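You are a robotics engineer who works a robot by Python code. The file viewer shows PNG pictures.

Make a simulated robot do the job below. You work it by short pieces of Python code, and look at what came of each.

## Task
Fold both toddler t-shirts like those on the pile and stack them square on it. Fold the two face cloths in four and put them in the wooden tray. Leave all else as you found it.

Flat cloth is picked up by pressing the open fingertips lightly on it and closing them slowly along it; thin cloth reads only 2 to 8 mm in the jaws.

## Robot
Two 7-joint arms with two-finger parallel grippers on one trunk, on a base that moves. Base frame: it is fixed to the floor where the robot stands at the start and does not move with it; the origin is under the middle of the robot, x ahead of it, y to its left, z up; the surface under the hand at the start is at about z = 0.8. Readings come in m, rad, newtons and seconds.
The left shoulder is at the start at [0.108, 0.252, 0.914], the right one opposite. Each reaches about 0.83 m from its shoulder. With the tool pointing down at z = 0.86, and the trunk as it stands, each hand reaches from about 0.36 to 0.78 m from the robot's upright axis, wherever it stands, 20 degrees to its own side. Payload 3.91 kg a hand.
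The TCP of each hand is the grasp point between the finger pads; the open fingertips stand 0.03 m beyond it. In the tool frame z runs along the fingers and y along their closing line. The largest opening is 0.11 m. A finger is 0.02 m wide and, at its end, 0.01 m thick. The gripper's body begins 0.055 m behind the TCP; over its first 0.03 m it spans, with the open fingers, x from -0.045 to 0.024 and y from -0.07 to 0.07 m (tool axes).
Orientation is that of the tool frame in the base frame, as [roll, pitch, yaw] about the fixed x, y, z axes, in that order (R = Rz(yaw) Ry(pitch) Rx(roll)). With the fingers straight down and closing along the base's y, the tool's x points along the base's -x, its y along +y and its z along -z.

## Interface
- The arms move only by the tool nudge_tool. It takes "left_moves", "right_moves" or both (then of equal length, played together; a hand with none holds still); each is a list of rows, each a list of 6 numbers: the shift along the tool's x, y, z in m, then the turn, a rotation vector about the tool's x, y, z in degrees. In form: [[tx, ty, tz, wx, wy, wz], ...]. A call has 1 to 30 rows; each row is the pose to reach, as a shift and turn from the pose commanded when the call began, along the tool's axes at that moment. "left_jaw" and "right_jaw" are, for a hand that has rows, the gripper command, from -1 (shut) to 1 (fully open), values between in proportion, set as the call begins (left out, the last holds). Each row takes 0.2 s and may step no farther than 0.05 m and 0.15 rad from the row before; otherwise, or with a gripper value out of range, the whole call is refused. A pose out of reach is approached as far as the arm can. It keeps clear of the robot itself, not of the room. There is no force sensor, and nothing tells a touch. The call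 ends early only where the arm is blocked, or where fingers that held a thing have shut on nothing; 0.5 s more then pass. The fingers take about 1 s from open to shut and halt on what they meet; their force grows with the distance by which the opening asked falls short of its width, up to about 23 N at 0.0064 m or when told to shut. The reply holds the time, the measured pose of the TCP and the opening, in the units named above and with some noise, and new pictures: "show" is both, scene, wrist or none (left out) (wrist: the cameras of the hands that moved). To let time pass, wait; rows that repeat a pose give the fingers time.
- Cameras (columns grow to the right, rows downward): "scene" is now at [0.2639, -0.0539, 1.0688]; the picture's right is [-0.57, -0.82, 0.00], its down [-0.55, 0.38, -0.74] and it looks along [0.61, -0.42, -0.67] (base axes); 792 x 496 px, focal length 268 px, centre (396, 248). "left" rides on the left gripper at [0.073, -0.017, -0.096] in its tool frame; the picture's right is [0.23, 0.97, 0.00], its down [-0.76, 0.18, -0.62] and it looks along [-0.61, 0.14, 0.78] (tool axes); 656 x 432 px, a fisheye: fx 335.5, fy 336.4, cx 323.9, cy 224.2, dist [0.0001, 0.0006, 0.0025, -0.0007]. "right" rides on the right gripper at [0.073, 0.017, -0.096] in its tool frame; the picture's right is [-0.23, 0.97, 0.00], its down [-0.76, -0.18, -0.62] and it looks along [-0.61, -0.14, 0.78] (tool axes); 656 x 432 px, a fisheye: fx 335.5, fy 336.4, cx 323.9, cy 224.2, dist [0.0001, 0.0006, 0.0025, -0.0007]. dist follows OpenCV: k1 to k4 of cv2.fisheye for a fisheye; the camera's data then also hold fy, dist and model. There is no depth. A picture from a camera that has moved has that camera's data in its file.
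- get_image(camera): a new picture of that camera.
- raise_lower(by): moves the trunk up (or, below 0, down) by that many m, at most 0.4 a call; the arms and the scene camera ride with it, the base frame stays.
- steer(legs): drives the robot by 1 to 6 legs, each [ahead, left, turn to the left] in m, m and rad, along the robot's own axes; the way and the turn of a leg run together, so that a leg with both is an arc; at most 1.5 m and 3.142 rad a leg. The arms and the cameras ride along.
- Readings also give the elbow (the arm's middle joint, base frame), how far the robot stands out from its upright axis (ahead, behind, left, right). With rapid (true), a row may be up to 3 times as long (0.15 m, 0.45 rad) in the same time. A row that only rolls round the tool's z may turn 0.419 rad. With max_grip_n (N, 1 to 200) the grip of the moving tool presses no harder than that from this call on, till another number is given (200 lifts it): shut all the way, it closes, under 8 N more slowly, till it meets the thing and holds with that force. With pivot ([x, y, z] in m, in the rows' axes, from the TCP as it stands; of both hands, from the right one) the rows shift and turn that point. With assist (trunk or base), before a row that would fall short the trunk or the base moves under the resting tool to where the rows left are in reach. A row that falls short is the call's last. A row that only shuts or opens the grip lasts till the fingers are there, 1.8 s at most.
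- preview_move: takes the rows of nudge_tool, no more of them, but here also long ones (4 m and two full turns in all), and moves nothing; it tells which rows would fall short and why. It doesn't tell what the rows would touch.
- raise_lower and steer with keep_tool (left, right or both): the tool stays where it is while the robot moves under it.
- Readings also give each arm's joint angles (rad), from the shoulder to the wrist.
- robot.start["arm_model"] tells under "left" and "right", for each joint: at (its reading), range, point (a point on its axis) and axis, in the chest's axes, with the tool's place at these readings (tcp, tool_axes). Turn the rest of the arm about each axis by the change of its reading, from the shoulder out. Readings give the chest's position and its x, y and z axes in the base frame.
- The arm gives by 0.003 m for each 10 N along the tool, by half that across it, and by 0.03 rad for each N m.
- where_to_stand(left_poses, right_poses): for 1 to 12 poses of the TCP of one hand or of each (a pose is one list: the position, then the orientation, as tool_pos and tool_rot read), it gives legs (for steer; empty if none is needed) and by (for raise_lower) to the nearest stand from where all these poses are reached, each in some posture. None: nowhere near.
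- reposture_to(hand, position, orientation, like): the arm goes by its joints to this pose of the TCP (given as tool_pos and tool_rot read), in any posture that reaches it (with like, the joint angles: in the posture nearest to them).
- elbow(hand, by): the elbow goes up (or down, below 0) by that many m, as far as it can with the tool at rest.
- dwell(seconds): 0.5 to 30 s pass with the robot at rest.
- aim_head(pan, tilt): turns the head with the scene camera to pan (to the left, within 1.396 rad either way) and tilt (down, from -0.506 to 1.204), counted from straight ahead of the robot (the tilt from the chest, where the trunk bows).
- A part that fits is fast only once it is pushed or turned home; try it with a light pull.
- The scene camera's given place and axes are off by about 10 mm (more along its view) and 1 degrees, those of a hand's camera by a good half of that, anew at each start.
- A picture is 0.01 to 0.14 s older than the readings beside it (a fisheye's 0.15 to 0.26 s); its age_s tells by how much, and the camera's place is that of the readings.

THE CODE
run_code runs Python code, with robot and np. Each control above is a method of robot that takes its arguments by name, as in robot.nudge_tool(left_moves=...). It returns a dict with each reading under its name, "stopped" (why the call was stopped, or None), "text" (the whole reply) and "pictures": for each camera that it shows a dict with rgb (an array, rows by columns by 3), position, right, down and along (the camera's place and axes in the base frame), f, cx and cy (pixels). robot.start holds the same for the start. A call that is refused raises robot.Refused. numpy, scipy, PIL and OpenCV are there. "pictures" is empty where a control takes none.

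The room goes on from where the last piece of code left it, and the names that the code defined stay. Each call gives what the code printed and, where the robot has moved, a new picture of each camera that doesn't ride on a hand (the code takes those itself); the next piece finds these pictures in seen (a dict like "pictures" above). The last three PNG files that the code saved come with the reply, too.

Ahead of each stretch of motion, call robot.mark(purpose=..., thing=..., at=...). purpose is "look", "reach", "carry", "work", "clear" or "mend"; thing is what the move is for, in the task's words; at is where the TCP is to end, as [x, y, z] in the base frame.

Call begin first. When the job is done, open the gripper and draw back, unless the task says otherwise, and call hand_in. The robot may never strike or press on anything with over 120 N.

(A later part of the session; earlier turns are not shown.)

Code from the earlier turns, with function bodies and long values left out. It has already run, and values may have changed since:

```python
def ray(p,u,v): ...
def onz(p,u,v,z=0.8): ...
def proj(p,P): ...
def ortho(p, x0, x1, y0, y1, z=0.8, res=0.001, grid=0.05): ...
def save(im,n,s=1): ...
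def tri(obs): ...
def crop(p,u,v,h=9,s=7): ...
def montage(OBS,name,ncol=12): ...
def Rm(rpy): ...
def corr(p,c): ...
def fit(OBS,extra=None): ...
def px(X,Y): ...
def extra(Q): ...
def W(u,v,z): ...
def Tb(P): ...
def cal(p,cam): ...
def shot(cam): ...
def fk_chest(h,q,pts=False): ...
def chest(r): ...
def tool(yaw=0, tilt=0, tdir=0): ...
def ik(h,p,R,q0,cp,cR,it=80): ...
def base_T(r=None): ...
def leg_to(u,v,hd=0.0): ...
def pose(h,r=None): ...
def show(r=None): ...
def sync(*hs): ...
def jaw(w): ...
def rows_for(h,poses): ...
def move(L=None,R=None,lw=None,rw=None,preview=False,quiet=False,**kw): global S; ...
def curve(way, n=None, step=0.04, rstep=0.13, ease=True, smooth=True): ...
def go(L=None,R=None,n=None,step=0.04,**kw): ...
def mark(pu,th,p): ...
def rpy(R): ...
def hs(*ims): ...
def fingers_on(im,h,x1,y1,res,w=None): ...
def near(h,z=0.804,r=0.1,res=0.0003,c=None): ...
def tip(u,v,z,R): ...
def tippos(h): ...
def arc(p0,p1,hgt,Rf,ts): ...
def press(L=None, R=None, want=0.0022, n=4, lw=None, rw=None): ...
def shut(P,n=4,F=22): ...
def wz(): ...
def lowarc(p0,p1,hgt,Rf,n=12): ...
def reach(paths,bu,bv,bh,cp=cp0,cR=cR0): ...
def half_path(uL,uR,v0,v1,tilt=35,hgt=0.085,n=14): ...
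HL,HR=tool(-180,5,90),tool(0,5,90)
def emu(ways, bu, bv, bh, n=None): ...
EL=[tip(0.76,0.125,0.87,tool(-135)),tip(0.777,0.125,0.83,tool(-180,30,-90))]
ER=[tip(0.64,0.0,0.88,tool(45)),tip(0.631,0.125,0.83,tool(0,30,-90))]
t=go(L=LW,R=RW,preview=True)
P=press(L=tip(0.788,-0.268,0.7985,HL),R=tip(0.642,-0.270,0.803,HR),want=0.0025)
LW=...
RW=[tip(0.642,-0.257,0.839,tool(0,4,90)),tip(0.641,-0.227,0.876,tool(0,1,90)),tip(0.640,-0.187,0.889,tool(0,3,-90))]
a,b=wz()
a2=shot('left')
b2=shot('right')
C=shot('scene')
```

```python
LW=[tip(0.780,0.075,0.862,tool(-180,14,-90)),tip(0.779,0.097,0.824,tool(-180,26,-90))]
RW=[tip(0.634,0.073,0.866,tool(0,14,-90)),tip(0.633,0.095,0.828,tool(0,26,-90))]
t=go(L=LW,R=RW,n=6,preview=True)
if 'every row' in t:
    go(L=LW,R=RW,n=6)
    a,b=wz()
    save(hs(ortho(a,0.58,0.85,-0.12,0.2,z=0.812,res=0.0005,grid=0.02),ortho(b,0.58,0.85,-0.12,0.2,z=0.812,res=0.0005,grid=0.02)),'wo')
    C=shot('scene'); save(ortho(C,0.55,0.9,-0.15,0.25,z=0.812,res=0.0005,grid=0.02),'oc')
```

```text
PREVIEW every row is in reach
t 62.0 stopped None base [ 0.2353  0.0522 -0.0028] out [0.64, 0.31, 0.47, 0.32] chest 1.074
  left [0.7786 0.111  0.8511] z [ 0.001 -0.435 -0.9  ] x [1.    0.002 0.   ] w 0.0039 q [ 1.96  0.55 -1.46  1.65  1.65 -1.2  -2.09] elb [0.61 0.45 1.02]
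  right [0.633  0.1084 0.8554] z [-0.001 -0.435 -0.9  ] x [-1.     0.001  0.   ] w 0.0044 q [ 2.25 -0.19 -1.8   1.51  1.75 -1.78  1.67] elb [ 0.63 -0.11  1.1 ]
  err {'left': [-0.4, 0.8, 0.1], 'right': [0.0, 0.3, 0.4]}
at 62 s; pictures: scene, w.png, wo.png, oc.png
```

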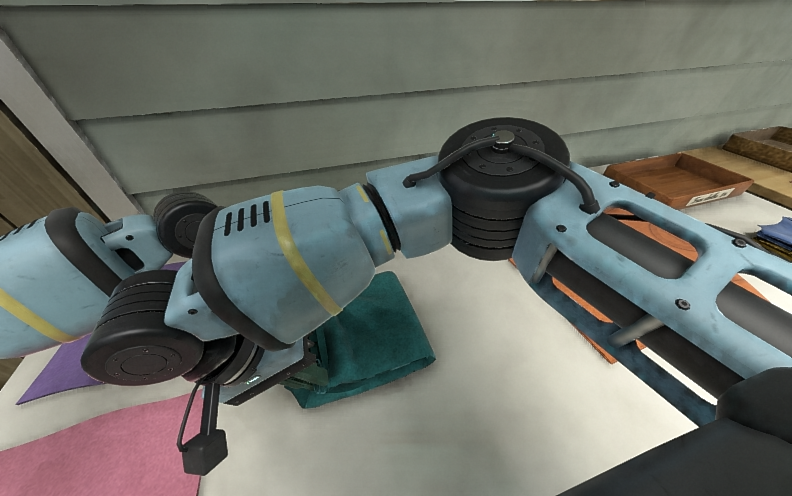

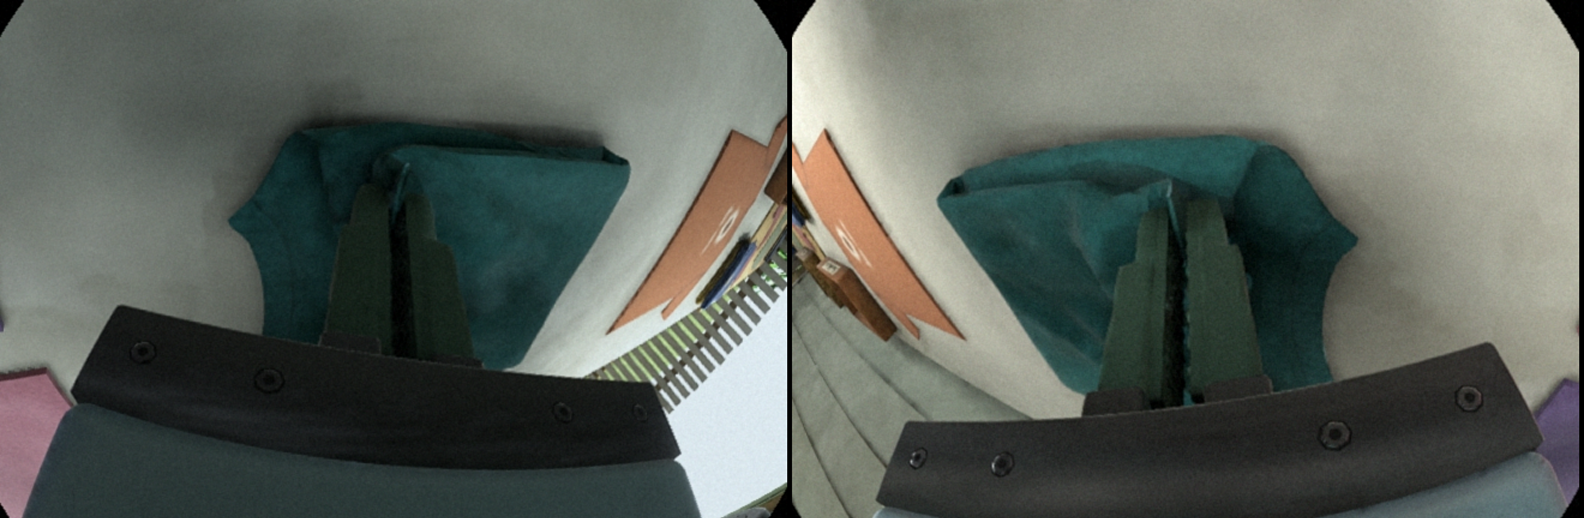

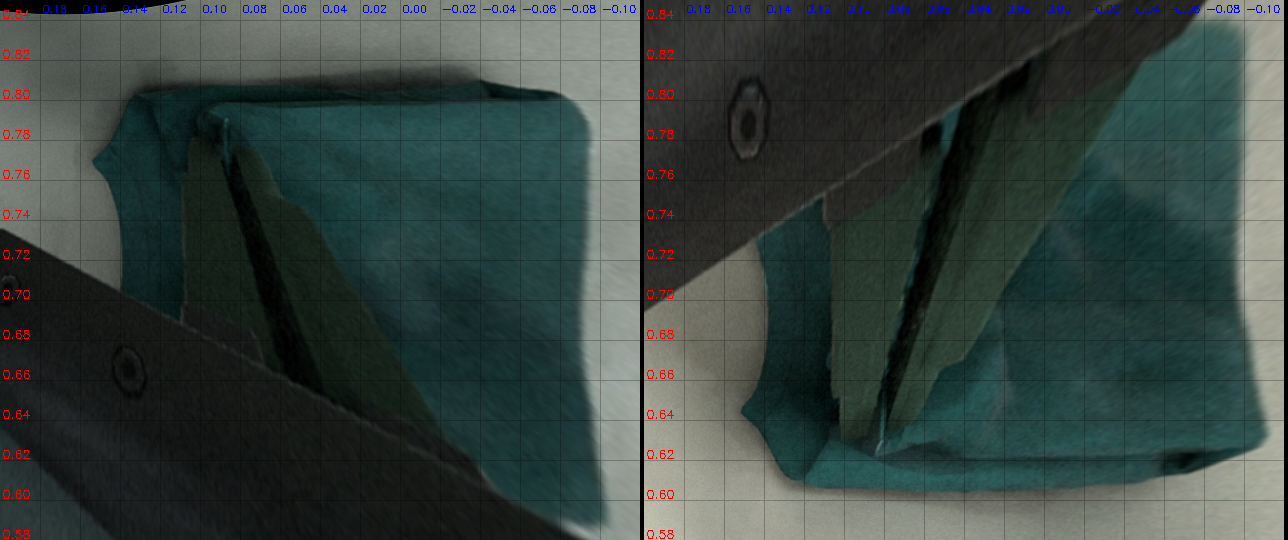

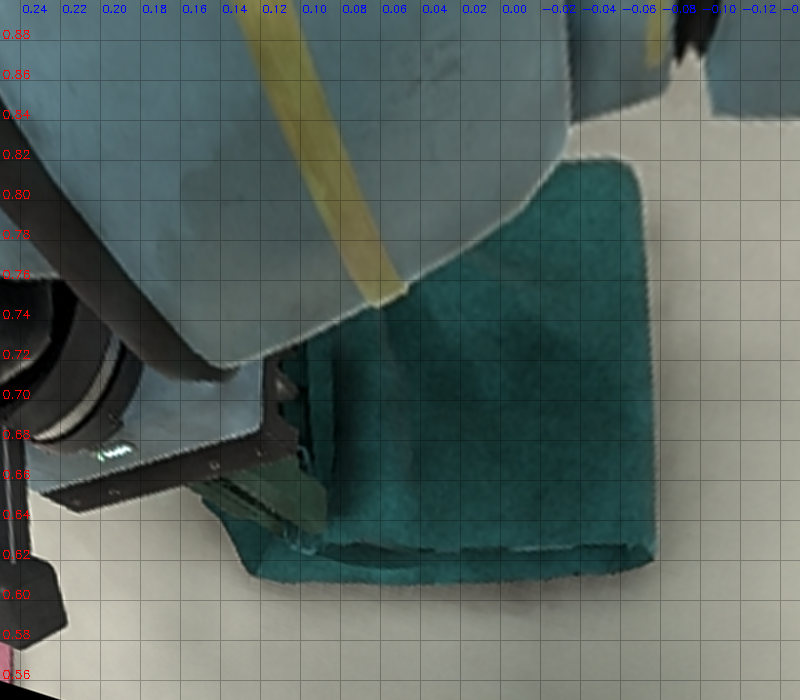

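```python
mark('clear','teal toddler t-shirt',(0.78,0.11,0.92))
def rel(u,v,z,yaw):
    return [tip(u,v+d,z+e,tool(yaw,t,-90)) for d,e,t in((0.003,0.003,26),(0.010,0.006,24),(0.022,0.010,20),(0.034,0.022,14),(0.036,0.045,8),(0.02,0.07,2))]
LW=rel(0.779,0.097,0.824,-180); RW=rel(0.633,0.095,0.828,0)
t=move(L=LW,R=RW,preview=True)
if 'every row' in t:
    move(L=LW,R=RW,lw=0.045,rw=0.045)
    a,b=wz()
    save(hs(ortho(a,0.58,0.85,-0.12,0.2,z=0.815,res=0.0005,grid=0.02),ortho(b,0.58,0.85,-0.12,0.2,z=0.815,res=0.0005,grid=0.02)),'wo')
    C=shot('scene'); save(C['rgb'][250:440,260:480],'sz',5)
```

```text
PREVIEW every row is in reach
t 64.5 stopped None base [ 0.2353  0.0522 -0.0028] out [0.64, 0.31, 0.41, 0.31] chest 1.0733
  left [0.7793 0.1169 0.924 ] z [ 0.004 -0.039 -0.999] x [1.    0.003 0.004] w 0.0449 q [ 2.22  0.37 -1.54  1.54  1.67 -1.6  -1.96] elb [0.63 0.4  1.09]
  right [0.6335 0.1158 0.9281] z [ 0.001 -0.036 -0.999] x [-1.     0.001 -0.001] w 0.0451 q [ 2.31  0.04 -1.58  1.74  1.75 -1.57  1.69] elb [ 0.64 -0.19  1.12]
  err {'left': [0.3, -1.1, 0.0], 'right': [0.5, -0.2, 0.1]}
at 65 s; pictures: scene, w.png, wo.png, sz.png
```

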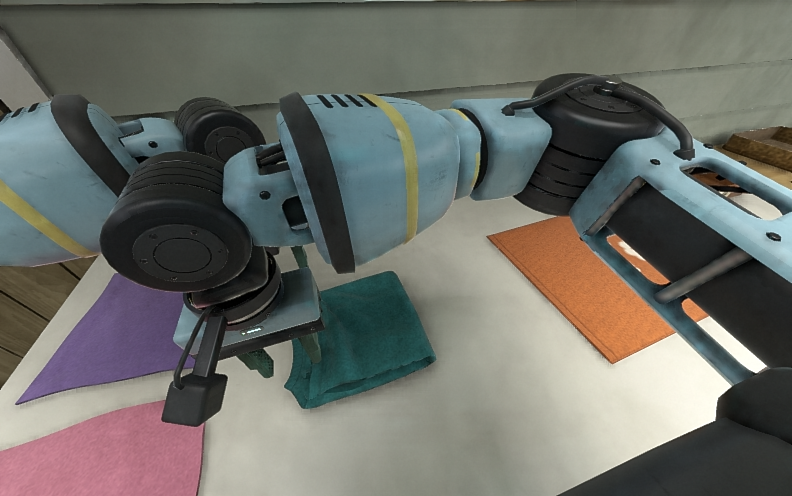

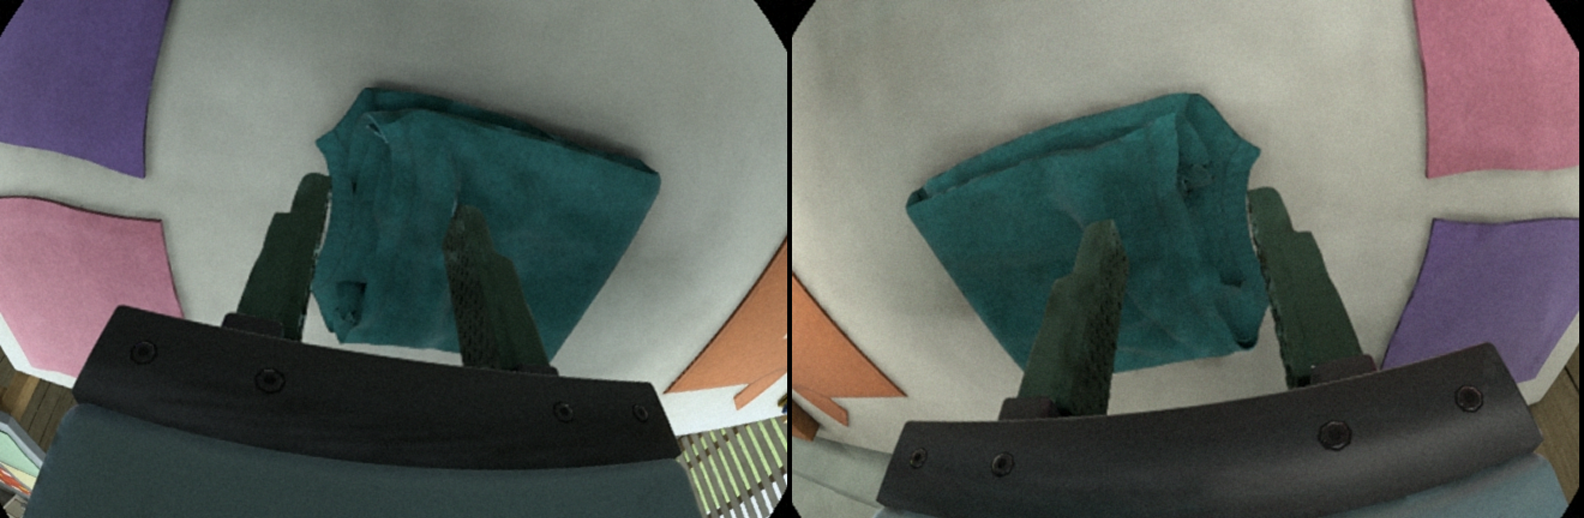

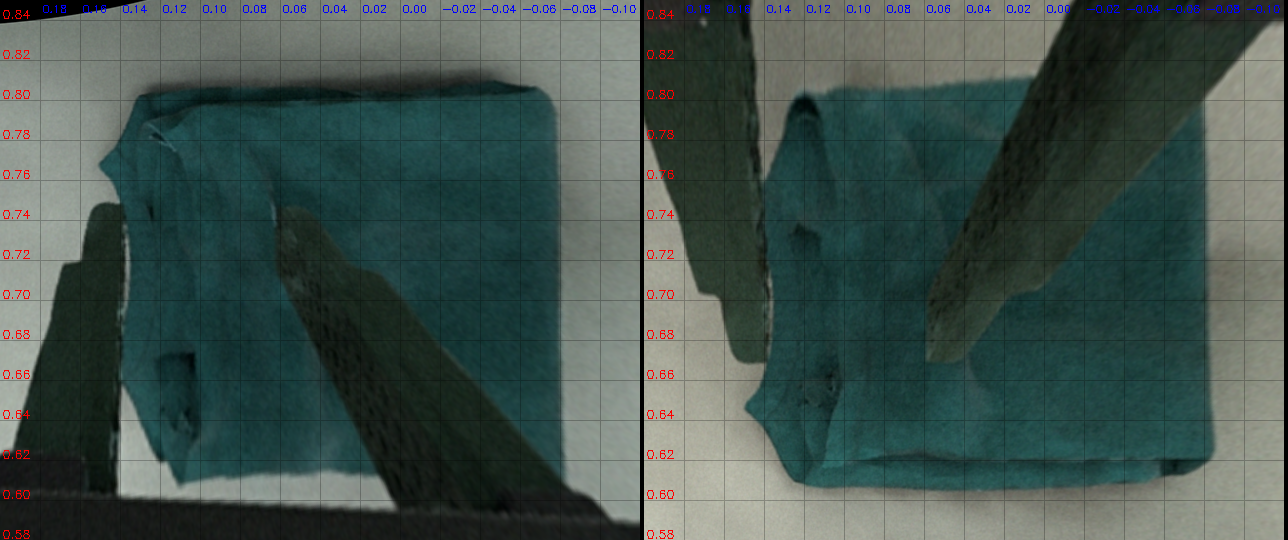

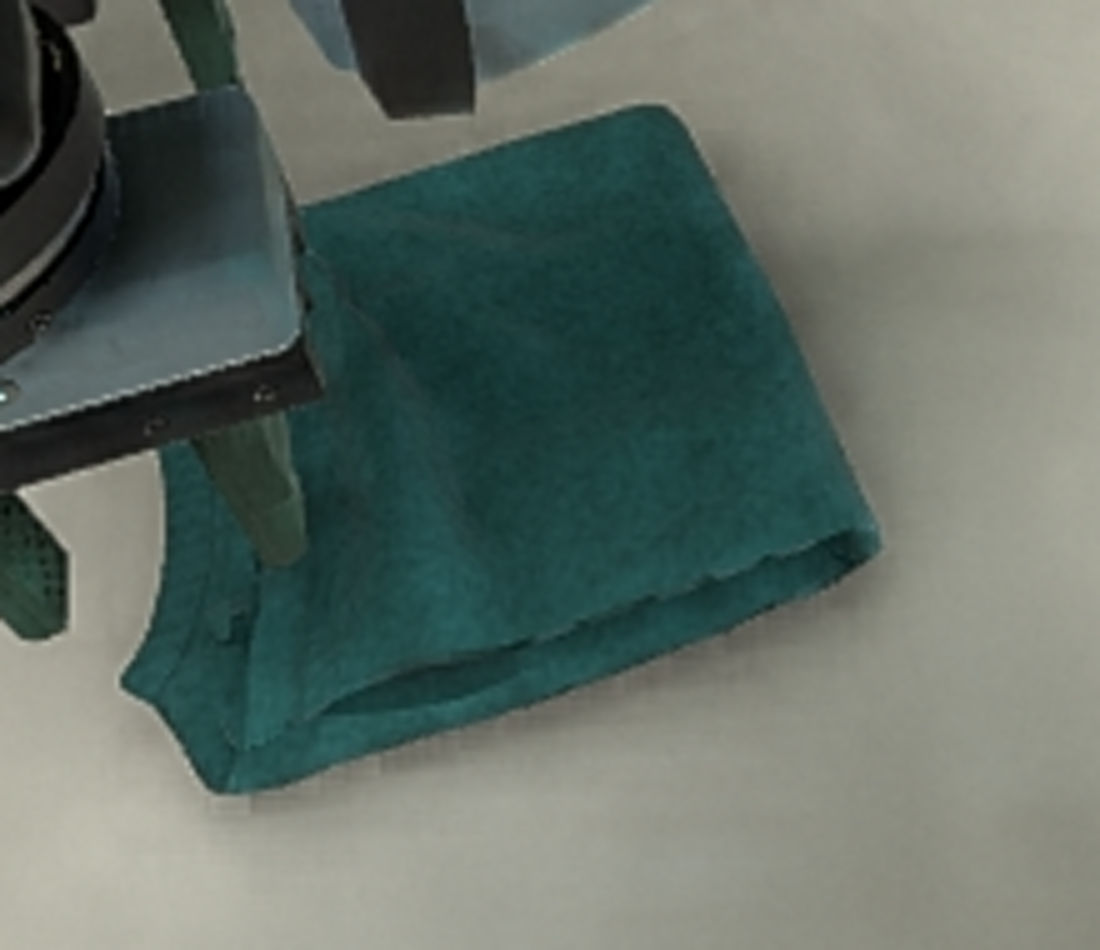

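```python
mark('reach','teal toddler t-shirt',(0.785,-0.06,0.865))
S=robot.steer(legs=[leg_to(0.23,-0.08,0)]); sync(); show()
GL,GR=tool(-180,7,90),tool(0,7,90)
go(L=[tip(0.783,-0.060,0.838,GL)],R=[tip(0.640,-0.062,0.842,GR)],lw=0.044,rw=0.044)
a,b=wz(); save(hs(near('left',c=a,z=0.814),near('right',c=b,z=0.816)),'wo')
```

```text
t 66.4 stopped None base [ 0.2314 -0.0821  0.0022] out [0.64, 0.31, 0.41, 0.31] chest 1.0732
  left [ 0.7736 -0.013   0.924 ] z [ 0.003 -0.039 -0.999] x [1.    0.005 0.003] w 0.0449 q [ 2.22  0.37 -1.55  1.54  1.67 -1.6  -1.96] elb [0.63 0.26 1.09]
  right [ 0.6278 -0.0145  0.928 ] z [-0.    -0.035 -0.999] x [-1.  0.  0.] w 0.0451 q [ 2.31  0.04 -1.58  1.74  1.75 -1.57  1.69] elb [ 0.64 -0.32  1.12]
t 68.4 stopped None base [ 0.2314 -0.0826  0.0022] out [0.65, 0.31, 0.34, 0.37] chest 1.0731
  left [ 0.7826 -0.0623  0.868 ] z [-0.002  0.123 -0.992] x [ 1.     0.003 -0.002] w 0.0449 q [ 2.17  0.14 -1.64  1.33  1.57 -1.63 -1.95] elb [0.64 0.19 1.07]
  right [ 0.6394 -0.0646  0.8723] z [ 0.003  0.125 -0.992] x [-1.     0.003 -0.003] w 0.0451 q [ 2.18  0.28 -1.62  1.94  1.58 -1.4   1.66] elb [ 0.63 -0.4   1.08]
  err {'left': [-0.4, 1.3, 0.2], 'right': [-0.6, 1.1, 0.5]}
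at 68 s; pictures: scene, w.png, wo.png
```

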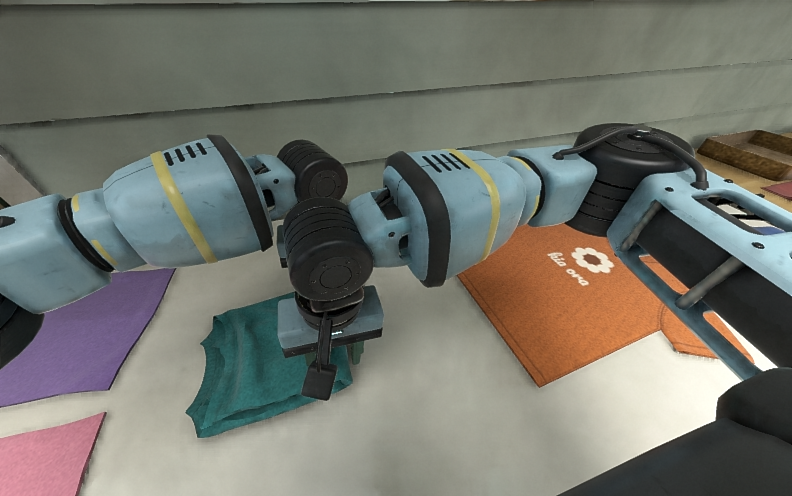

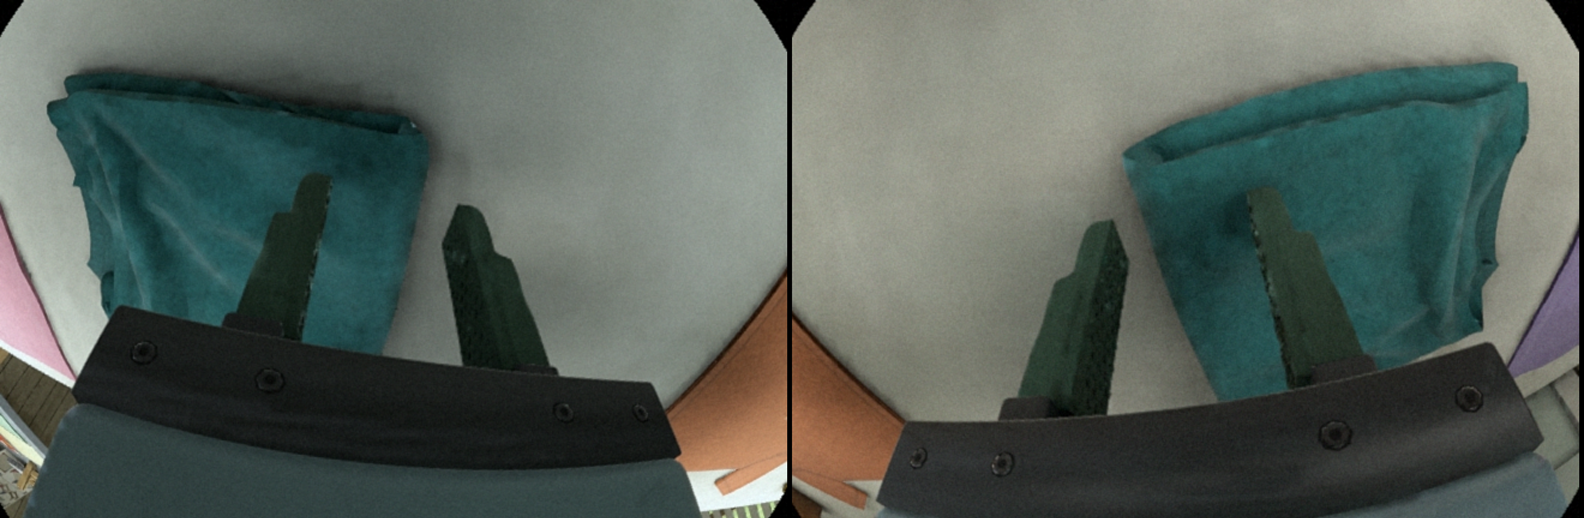

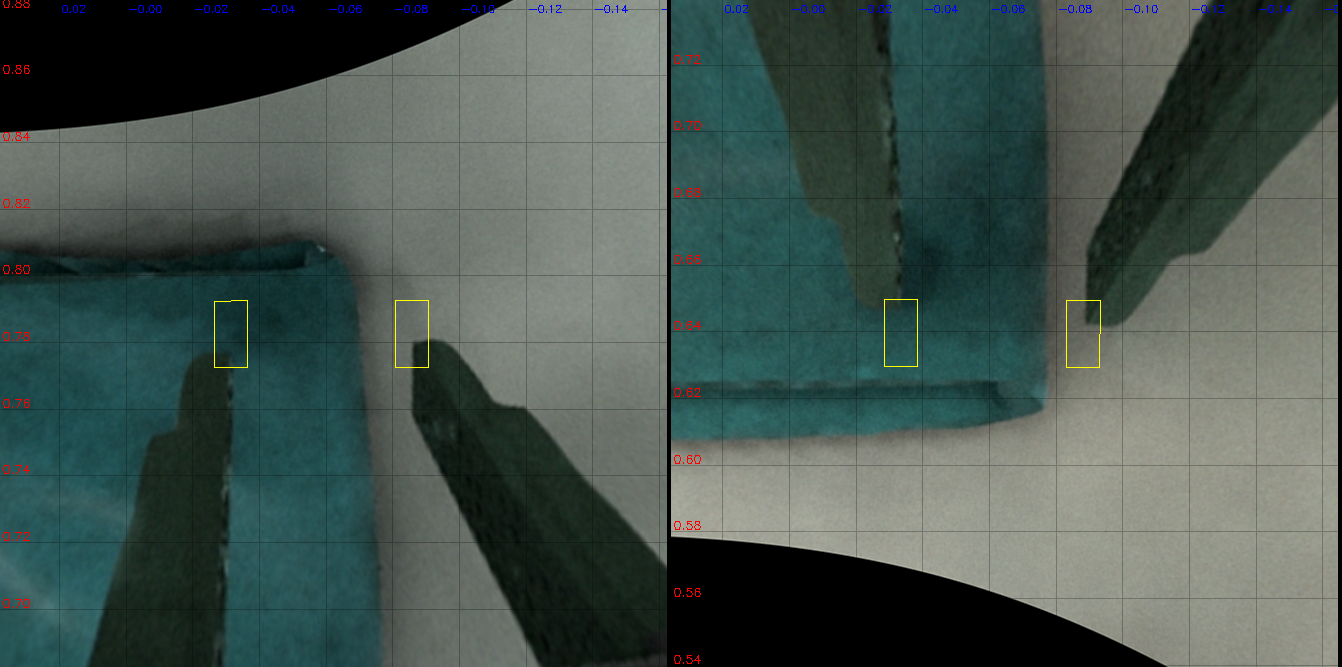

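```python
mark('reach','teal toddler t-shirt',(0.785,-0.06,0.832))
P=press(L=tip(0.785,-0.058,0.800,GL),R=tip(0.640,-0.065,0.8045,GR),want=0.0025,n=5)
a=shot('left'); b=shot('right'); z1=hs(a['rgb'][100:320,200:480],b['rgb'][100:320,200:480])
shut(P,n=5)
a,b=wz(); save(np.vstack([z1,hs(a['rgb'][100:320,200:480],b['rgb'][100:320,200:480])]),'wz',2.6)
```

```text
err {'left': [-0.5, 0.6, 2.5], 'right': [-0.6, 1.1, 2.8]}
contact z {'left': np.float64(0.8323), 'right': np.float64(0.8371)}
t 71.5 stopped None base [ 0.2314 -0.0826  0.0022] out [0.65, 0.31, 0.34, 0.37] chest 1.0732
  left [ 0.7841 -0.0613  0.8341] z [ 0.002  0.128 -0.992] x [1.    0.003 0.002] w 0.0083 q [ 2.12  0.13 -1.68  1.31  1.54 -1.58 -1.96] elb [0.64 0.19 1.06]
  right [ 0.64   -0.0673  0.8387] z [ 0.004  0.127 -0.992] x [-1.     0.    -0.004] w 0.0085 q [ 2.13  0.29 -1.68  1.94  1.52 -1.34  1.65] elb [ 0.64 -0.4   1.06]
  err {'left': [-0.9, 0.4, 4.3], 'right': [0.0, 1.3, 4.1]}
at 72 s; pictures: scene, w.png, wz.png
```

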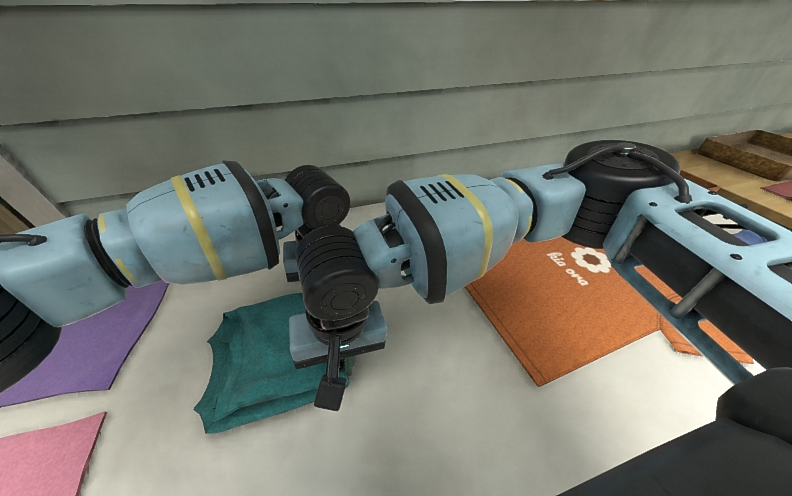

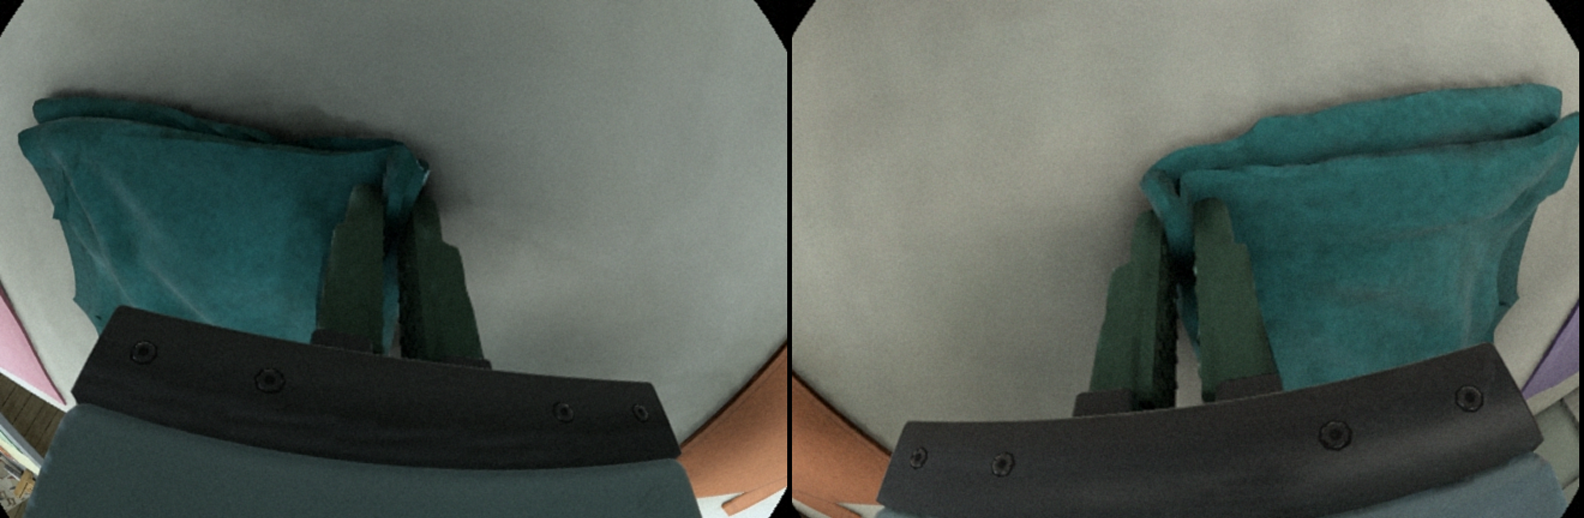

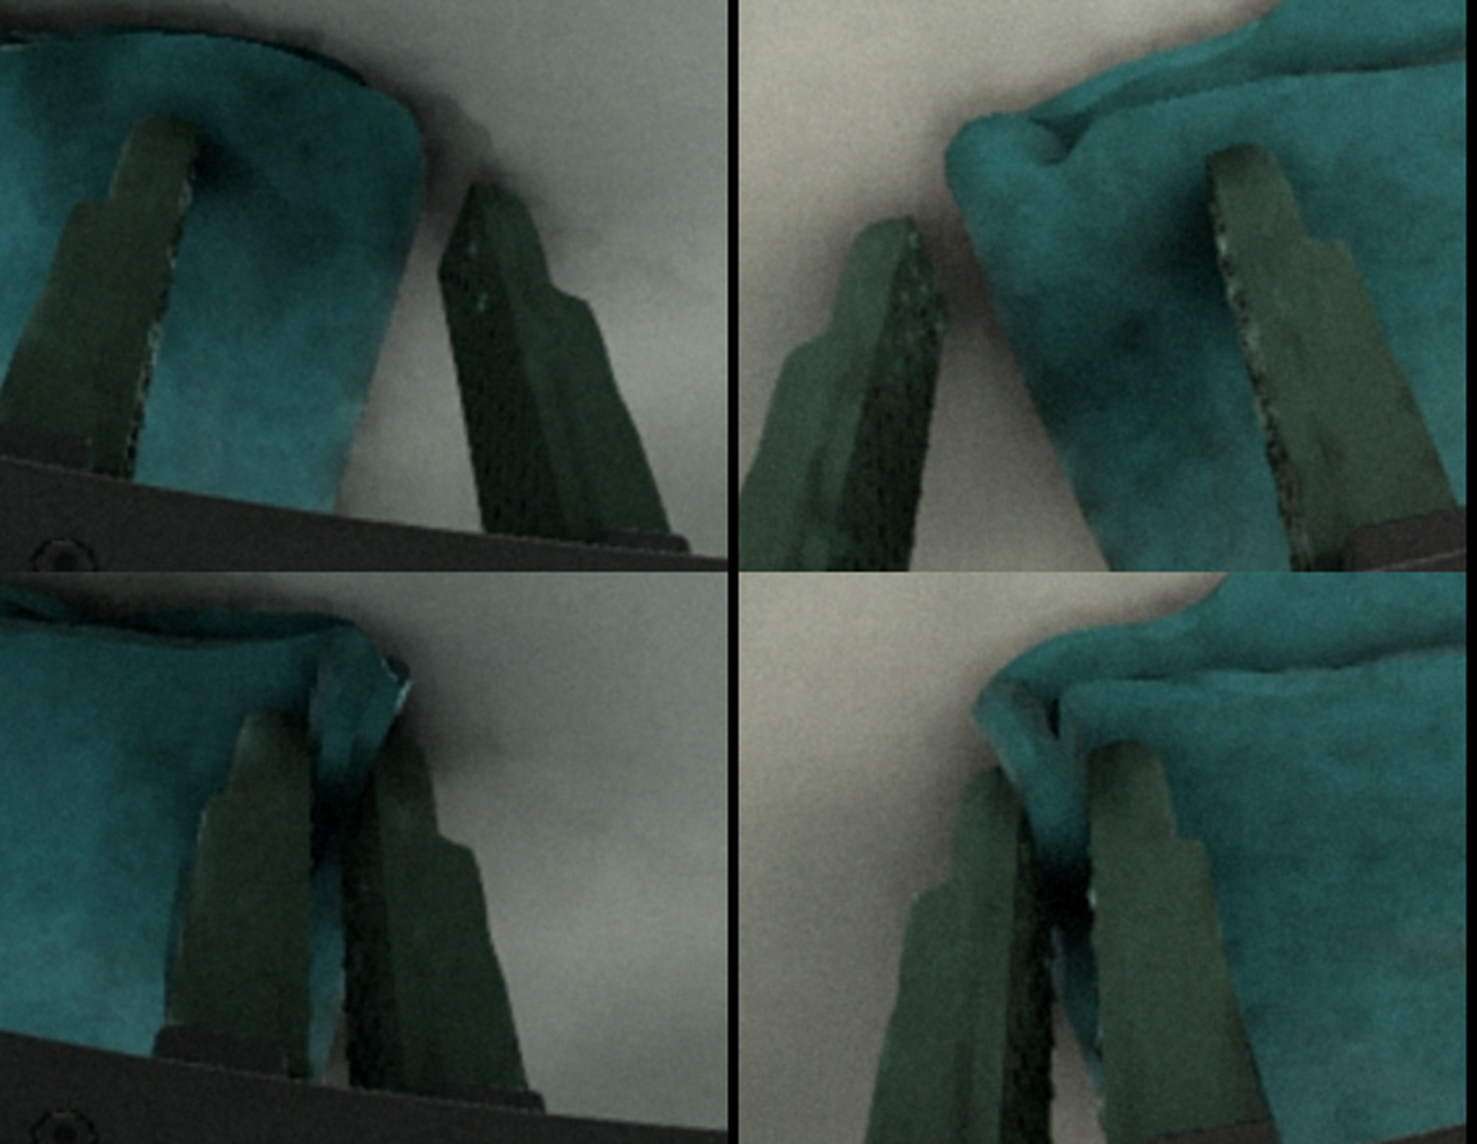

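```python
def pair(cu,cv,z,ang,tilt,half=0.0726,dz=0.004):
    # hands on either side of a centre; ang=0: left hand on the far side, ang=90: side by side. tilt leans the fingertips toward the direction ang+90
    a=np.radians(ang); d=np.array([np.cos(a),np.sin(a)])*half
    return (tip(cu+d[0],cv+d[1],z,tool(-180+ang,tilt,ang+90)),tip(cu-d[0],cv-d[1],z+dz,tool(ang,tilt,ang+90)))
def both(ws,**kw): return go(L=[w[0] for w in ws],R=[w[1] for w in ws],**kw)
ws=[pair(0.7125,-0.045,0.87,2,5),pair(0.7125,-0.035,0.95,2,2),pair(0.712,-0.04,1.02,8,0),pair(0.71,-0.06,1.055,45,-6),pair(0.72,-0.082,1.06,90,-12)]
t=both(ws,preview=True)
if 'every row' in t:
    mark('carry','teal toddler t-shirt',(0.49,-0.98,0.87))
    both(ws)
    a,b=wz()
```

```text
PREVIEW every row is in reach
t 76.0 stopped None base [ 0.2314 -0.0826  0.0022] out [0.53, 0.31, 0.42, 0.42] chest 1.073
  left [ 0.7141 -0.0083  1.0896] z [ 0.204 -0.    -0.979] x [0.001 1.    0.   ] w 0.0069 q [ 2.62  0.42 -1.52  1.73  1.85 -1.69 -0.24] elb [0.59 0.28 1.21]
  right [ 0.7133 -0.1537  1.0937] z [ 0.208  0.002 -0.978] x [ 0.    -1.    -0.002] w 0.0069 q [ 2.54  0.42 -1.4   1.73  1.79 -1.78 -0.22] elb [ 0.6  -0.44  1.19]
  err {'left': [0.4, 1.1, 0.3], 'right': [-0.5, 0.9, 0.4]}
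at 77 s; pictures: scene, w.png
```

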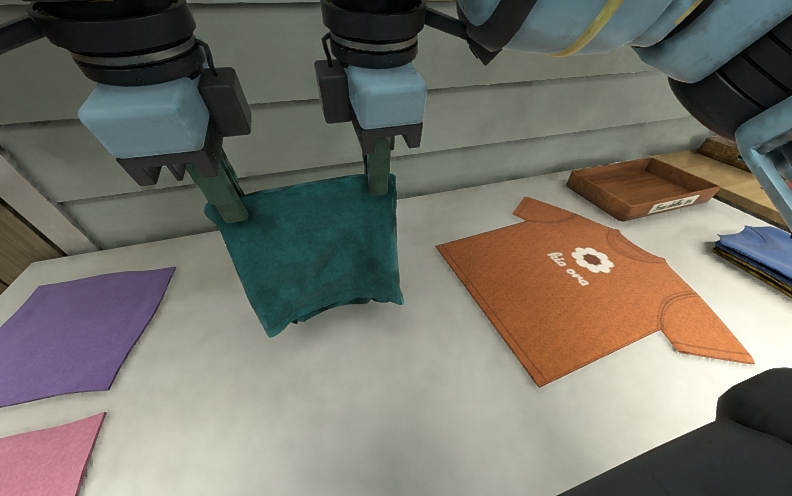

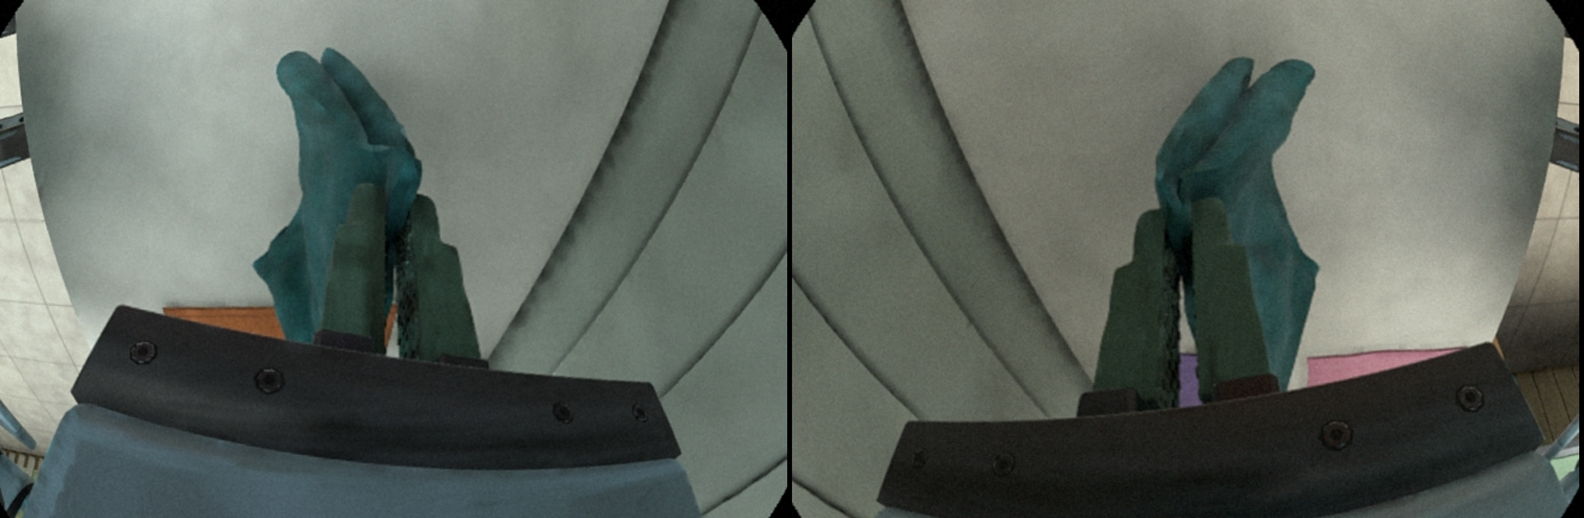

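```python
mark('carry','teal toddler t-shirt',(0.51,-0.98,1.09))
robot.aim_head(pan=0.0,tilt=0.8)
S=robot.steer(legs=[leg_to(0.03,-0.98,0)]); sync(); show()
a,b=wz()
C=shot('scene'); save(C['rgb'],'s2',2)
save(hs(*[ortho(c,0.40,0.74,-1.14,-0.82,z=0.832,res=0.00065,grid=0.02) for c in (C,a,b)]),'oc')
```

```text
t 86.1 stopped None base [ 0.0357 -0.9821  0.0002] out [0.53, 0.31, 0.42, 0.42] chest 1.0732
  left [ 0.5183 -0.9067  1.0897] z [ 0.204  0.002 -0.979] x [-0.001  1.     0.002] w 0.0069 q [ 2.62  0.42 -1.52  1.73  1.85 -1.69 -0.24] elb [ 0.39 -0.62  1.21]
  right [ 0.5184 -1.0523  1.0937] z [ 0.208  0.003 -0.978] x [ 0.002 -1.    -0.003] w 0.0069 q [ 2.54  0.41 -1.4   1.73  1.79 -1.78 -0.22] elb [ 0.4  -1.34  1.19]
at 87 s; pictures: scene, w.png, s2.png, oc.png
```

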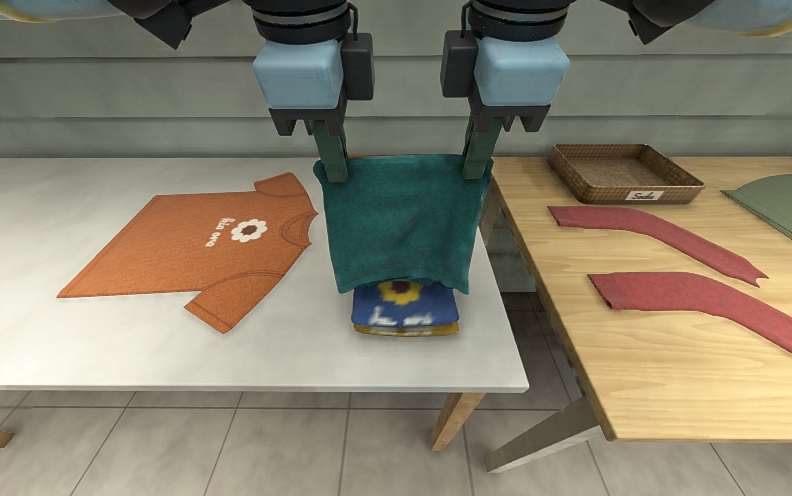

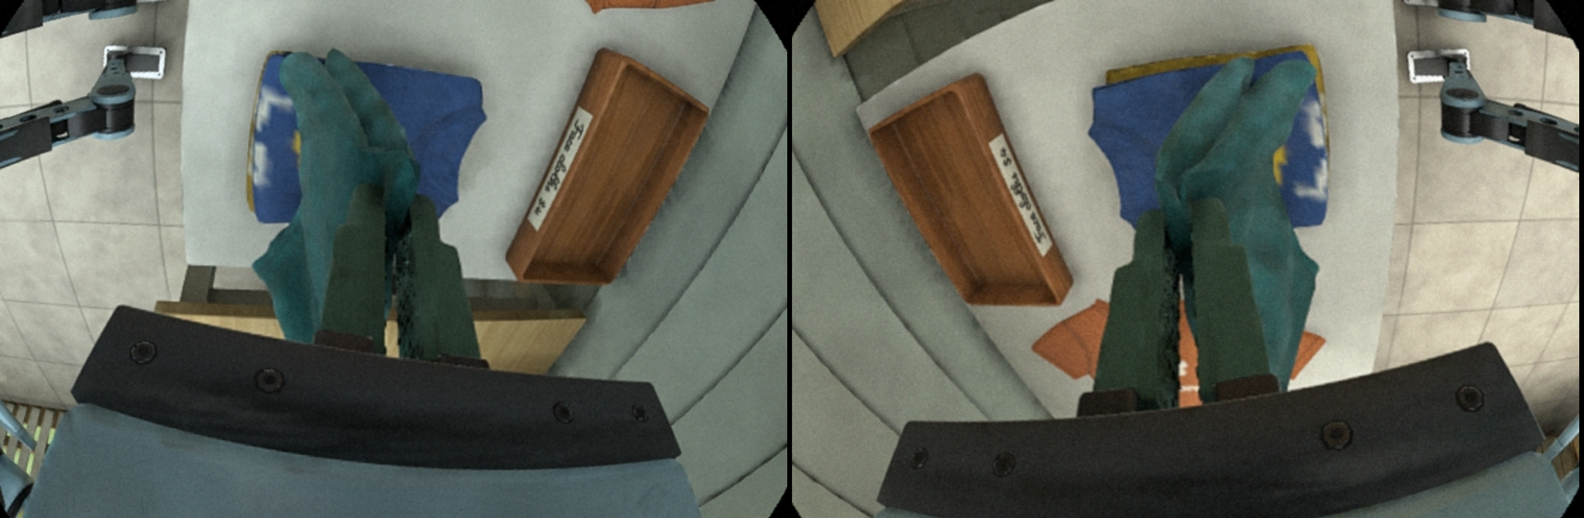

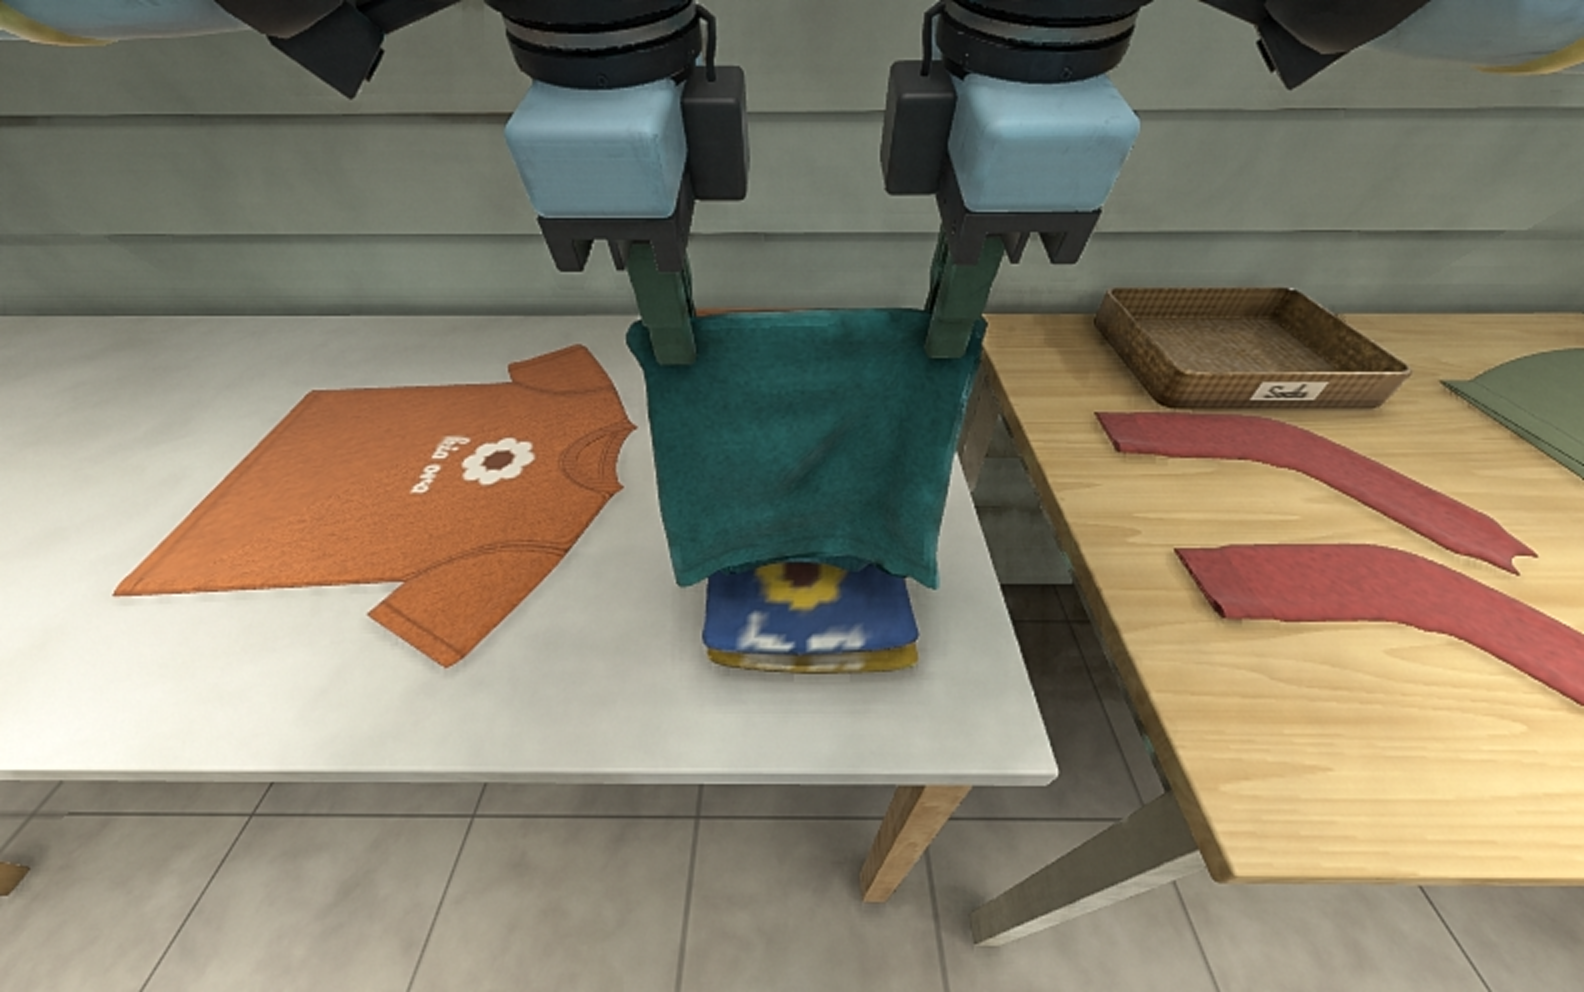

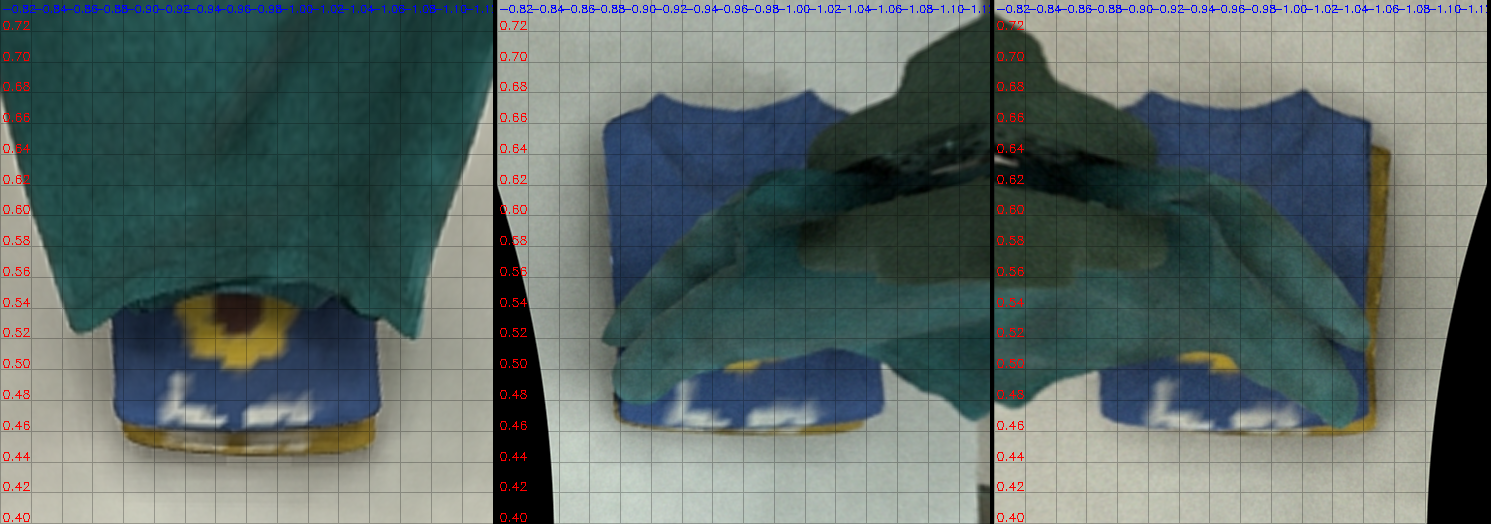

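```python
print(tri([(C,341,292),(a,238,55)]),tri([(C,467,293),(b,432,58)]))
cv_=-0.980
ws=[pair(0.62,cv_,1.065,90,-16),pair(0.70,cv_,1.05,90,-20),pair(0.714,cv_,1.02,90,-22),pair(0.695,cv_,0.997,90,-24),pair(0.655,cv_,0.972,90,-26)]
t=both(ws,step=0.025,preview=True)
if 'every row' in t:
    both(ws,step=0.025)
    a,b=wz()
    C=shot('scene'); save(C['rgb'][120:360,260:540],'s2',4)
```

```text
(array([ 0.48  , -0.891 ,  0.9009]), [[2.1, -1.4], [-1.8, -3.7]]) (array([ 0.4698, -1.0639,  0.9088]), [[-0.5, -0.4], [0.5, -0.9]])
PREVIEW every row is in reach
t 91.0 stopped None base [ 0.0359 -0.9819  0.0002] out [0.63, 0.31, 0.41, 0.41] chest 1.0733
  left [ 0.6421 -0.9071  0.999 ] z [ 0.432 -0.003 -0.902] x [-0.     1.    -0.003] w 0.0069 q [ 2.44  0.37 -1.67  1.57  1.44 -1.42 -0.36] elb [ 0.42 -0.63  1.16]
  right [ 0.6422 -1.0521  1.0025] z [ 0.436  0.001 -0.9  ] x [-0.002 -1.    -0.002] w 0.0069 q [ 2.37  0.39 -1.56  1.58  1.37 -1.5  -0.36] elb [ 0.42 -1.33  1.14]
  err {'left': [0.3, 0.3, 0.0], 'right': [0.3, 0.5, -0.5]}
at 91 s; pictures: scene, w.png, s2.png
```

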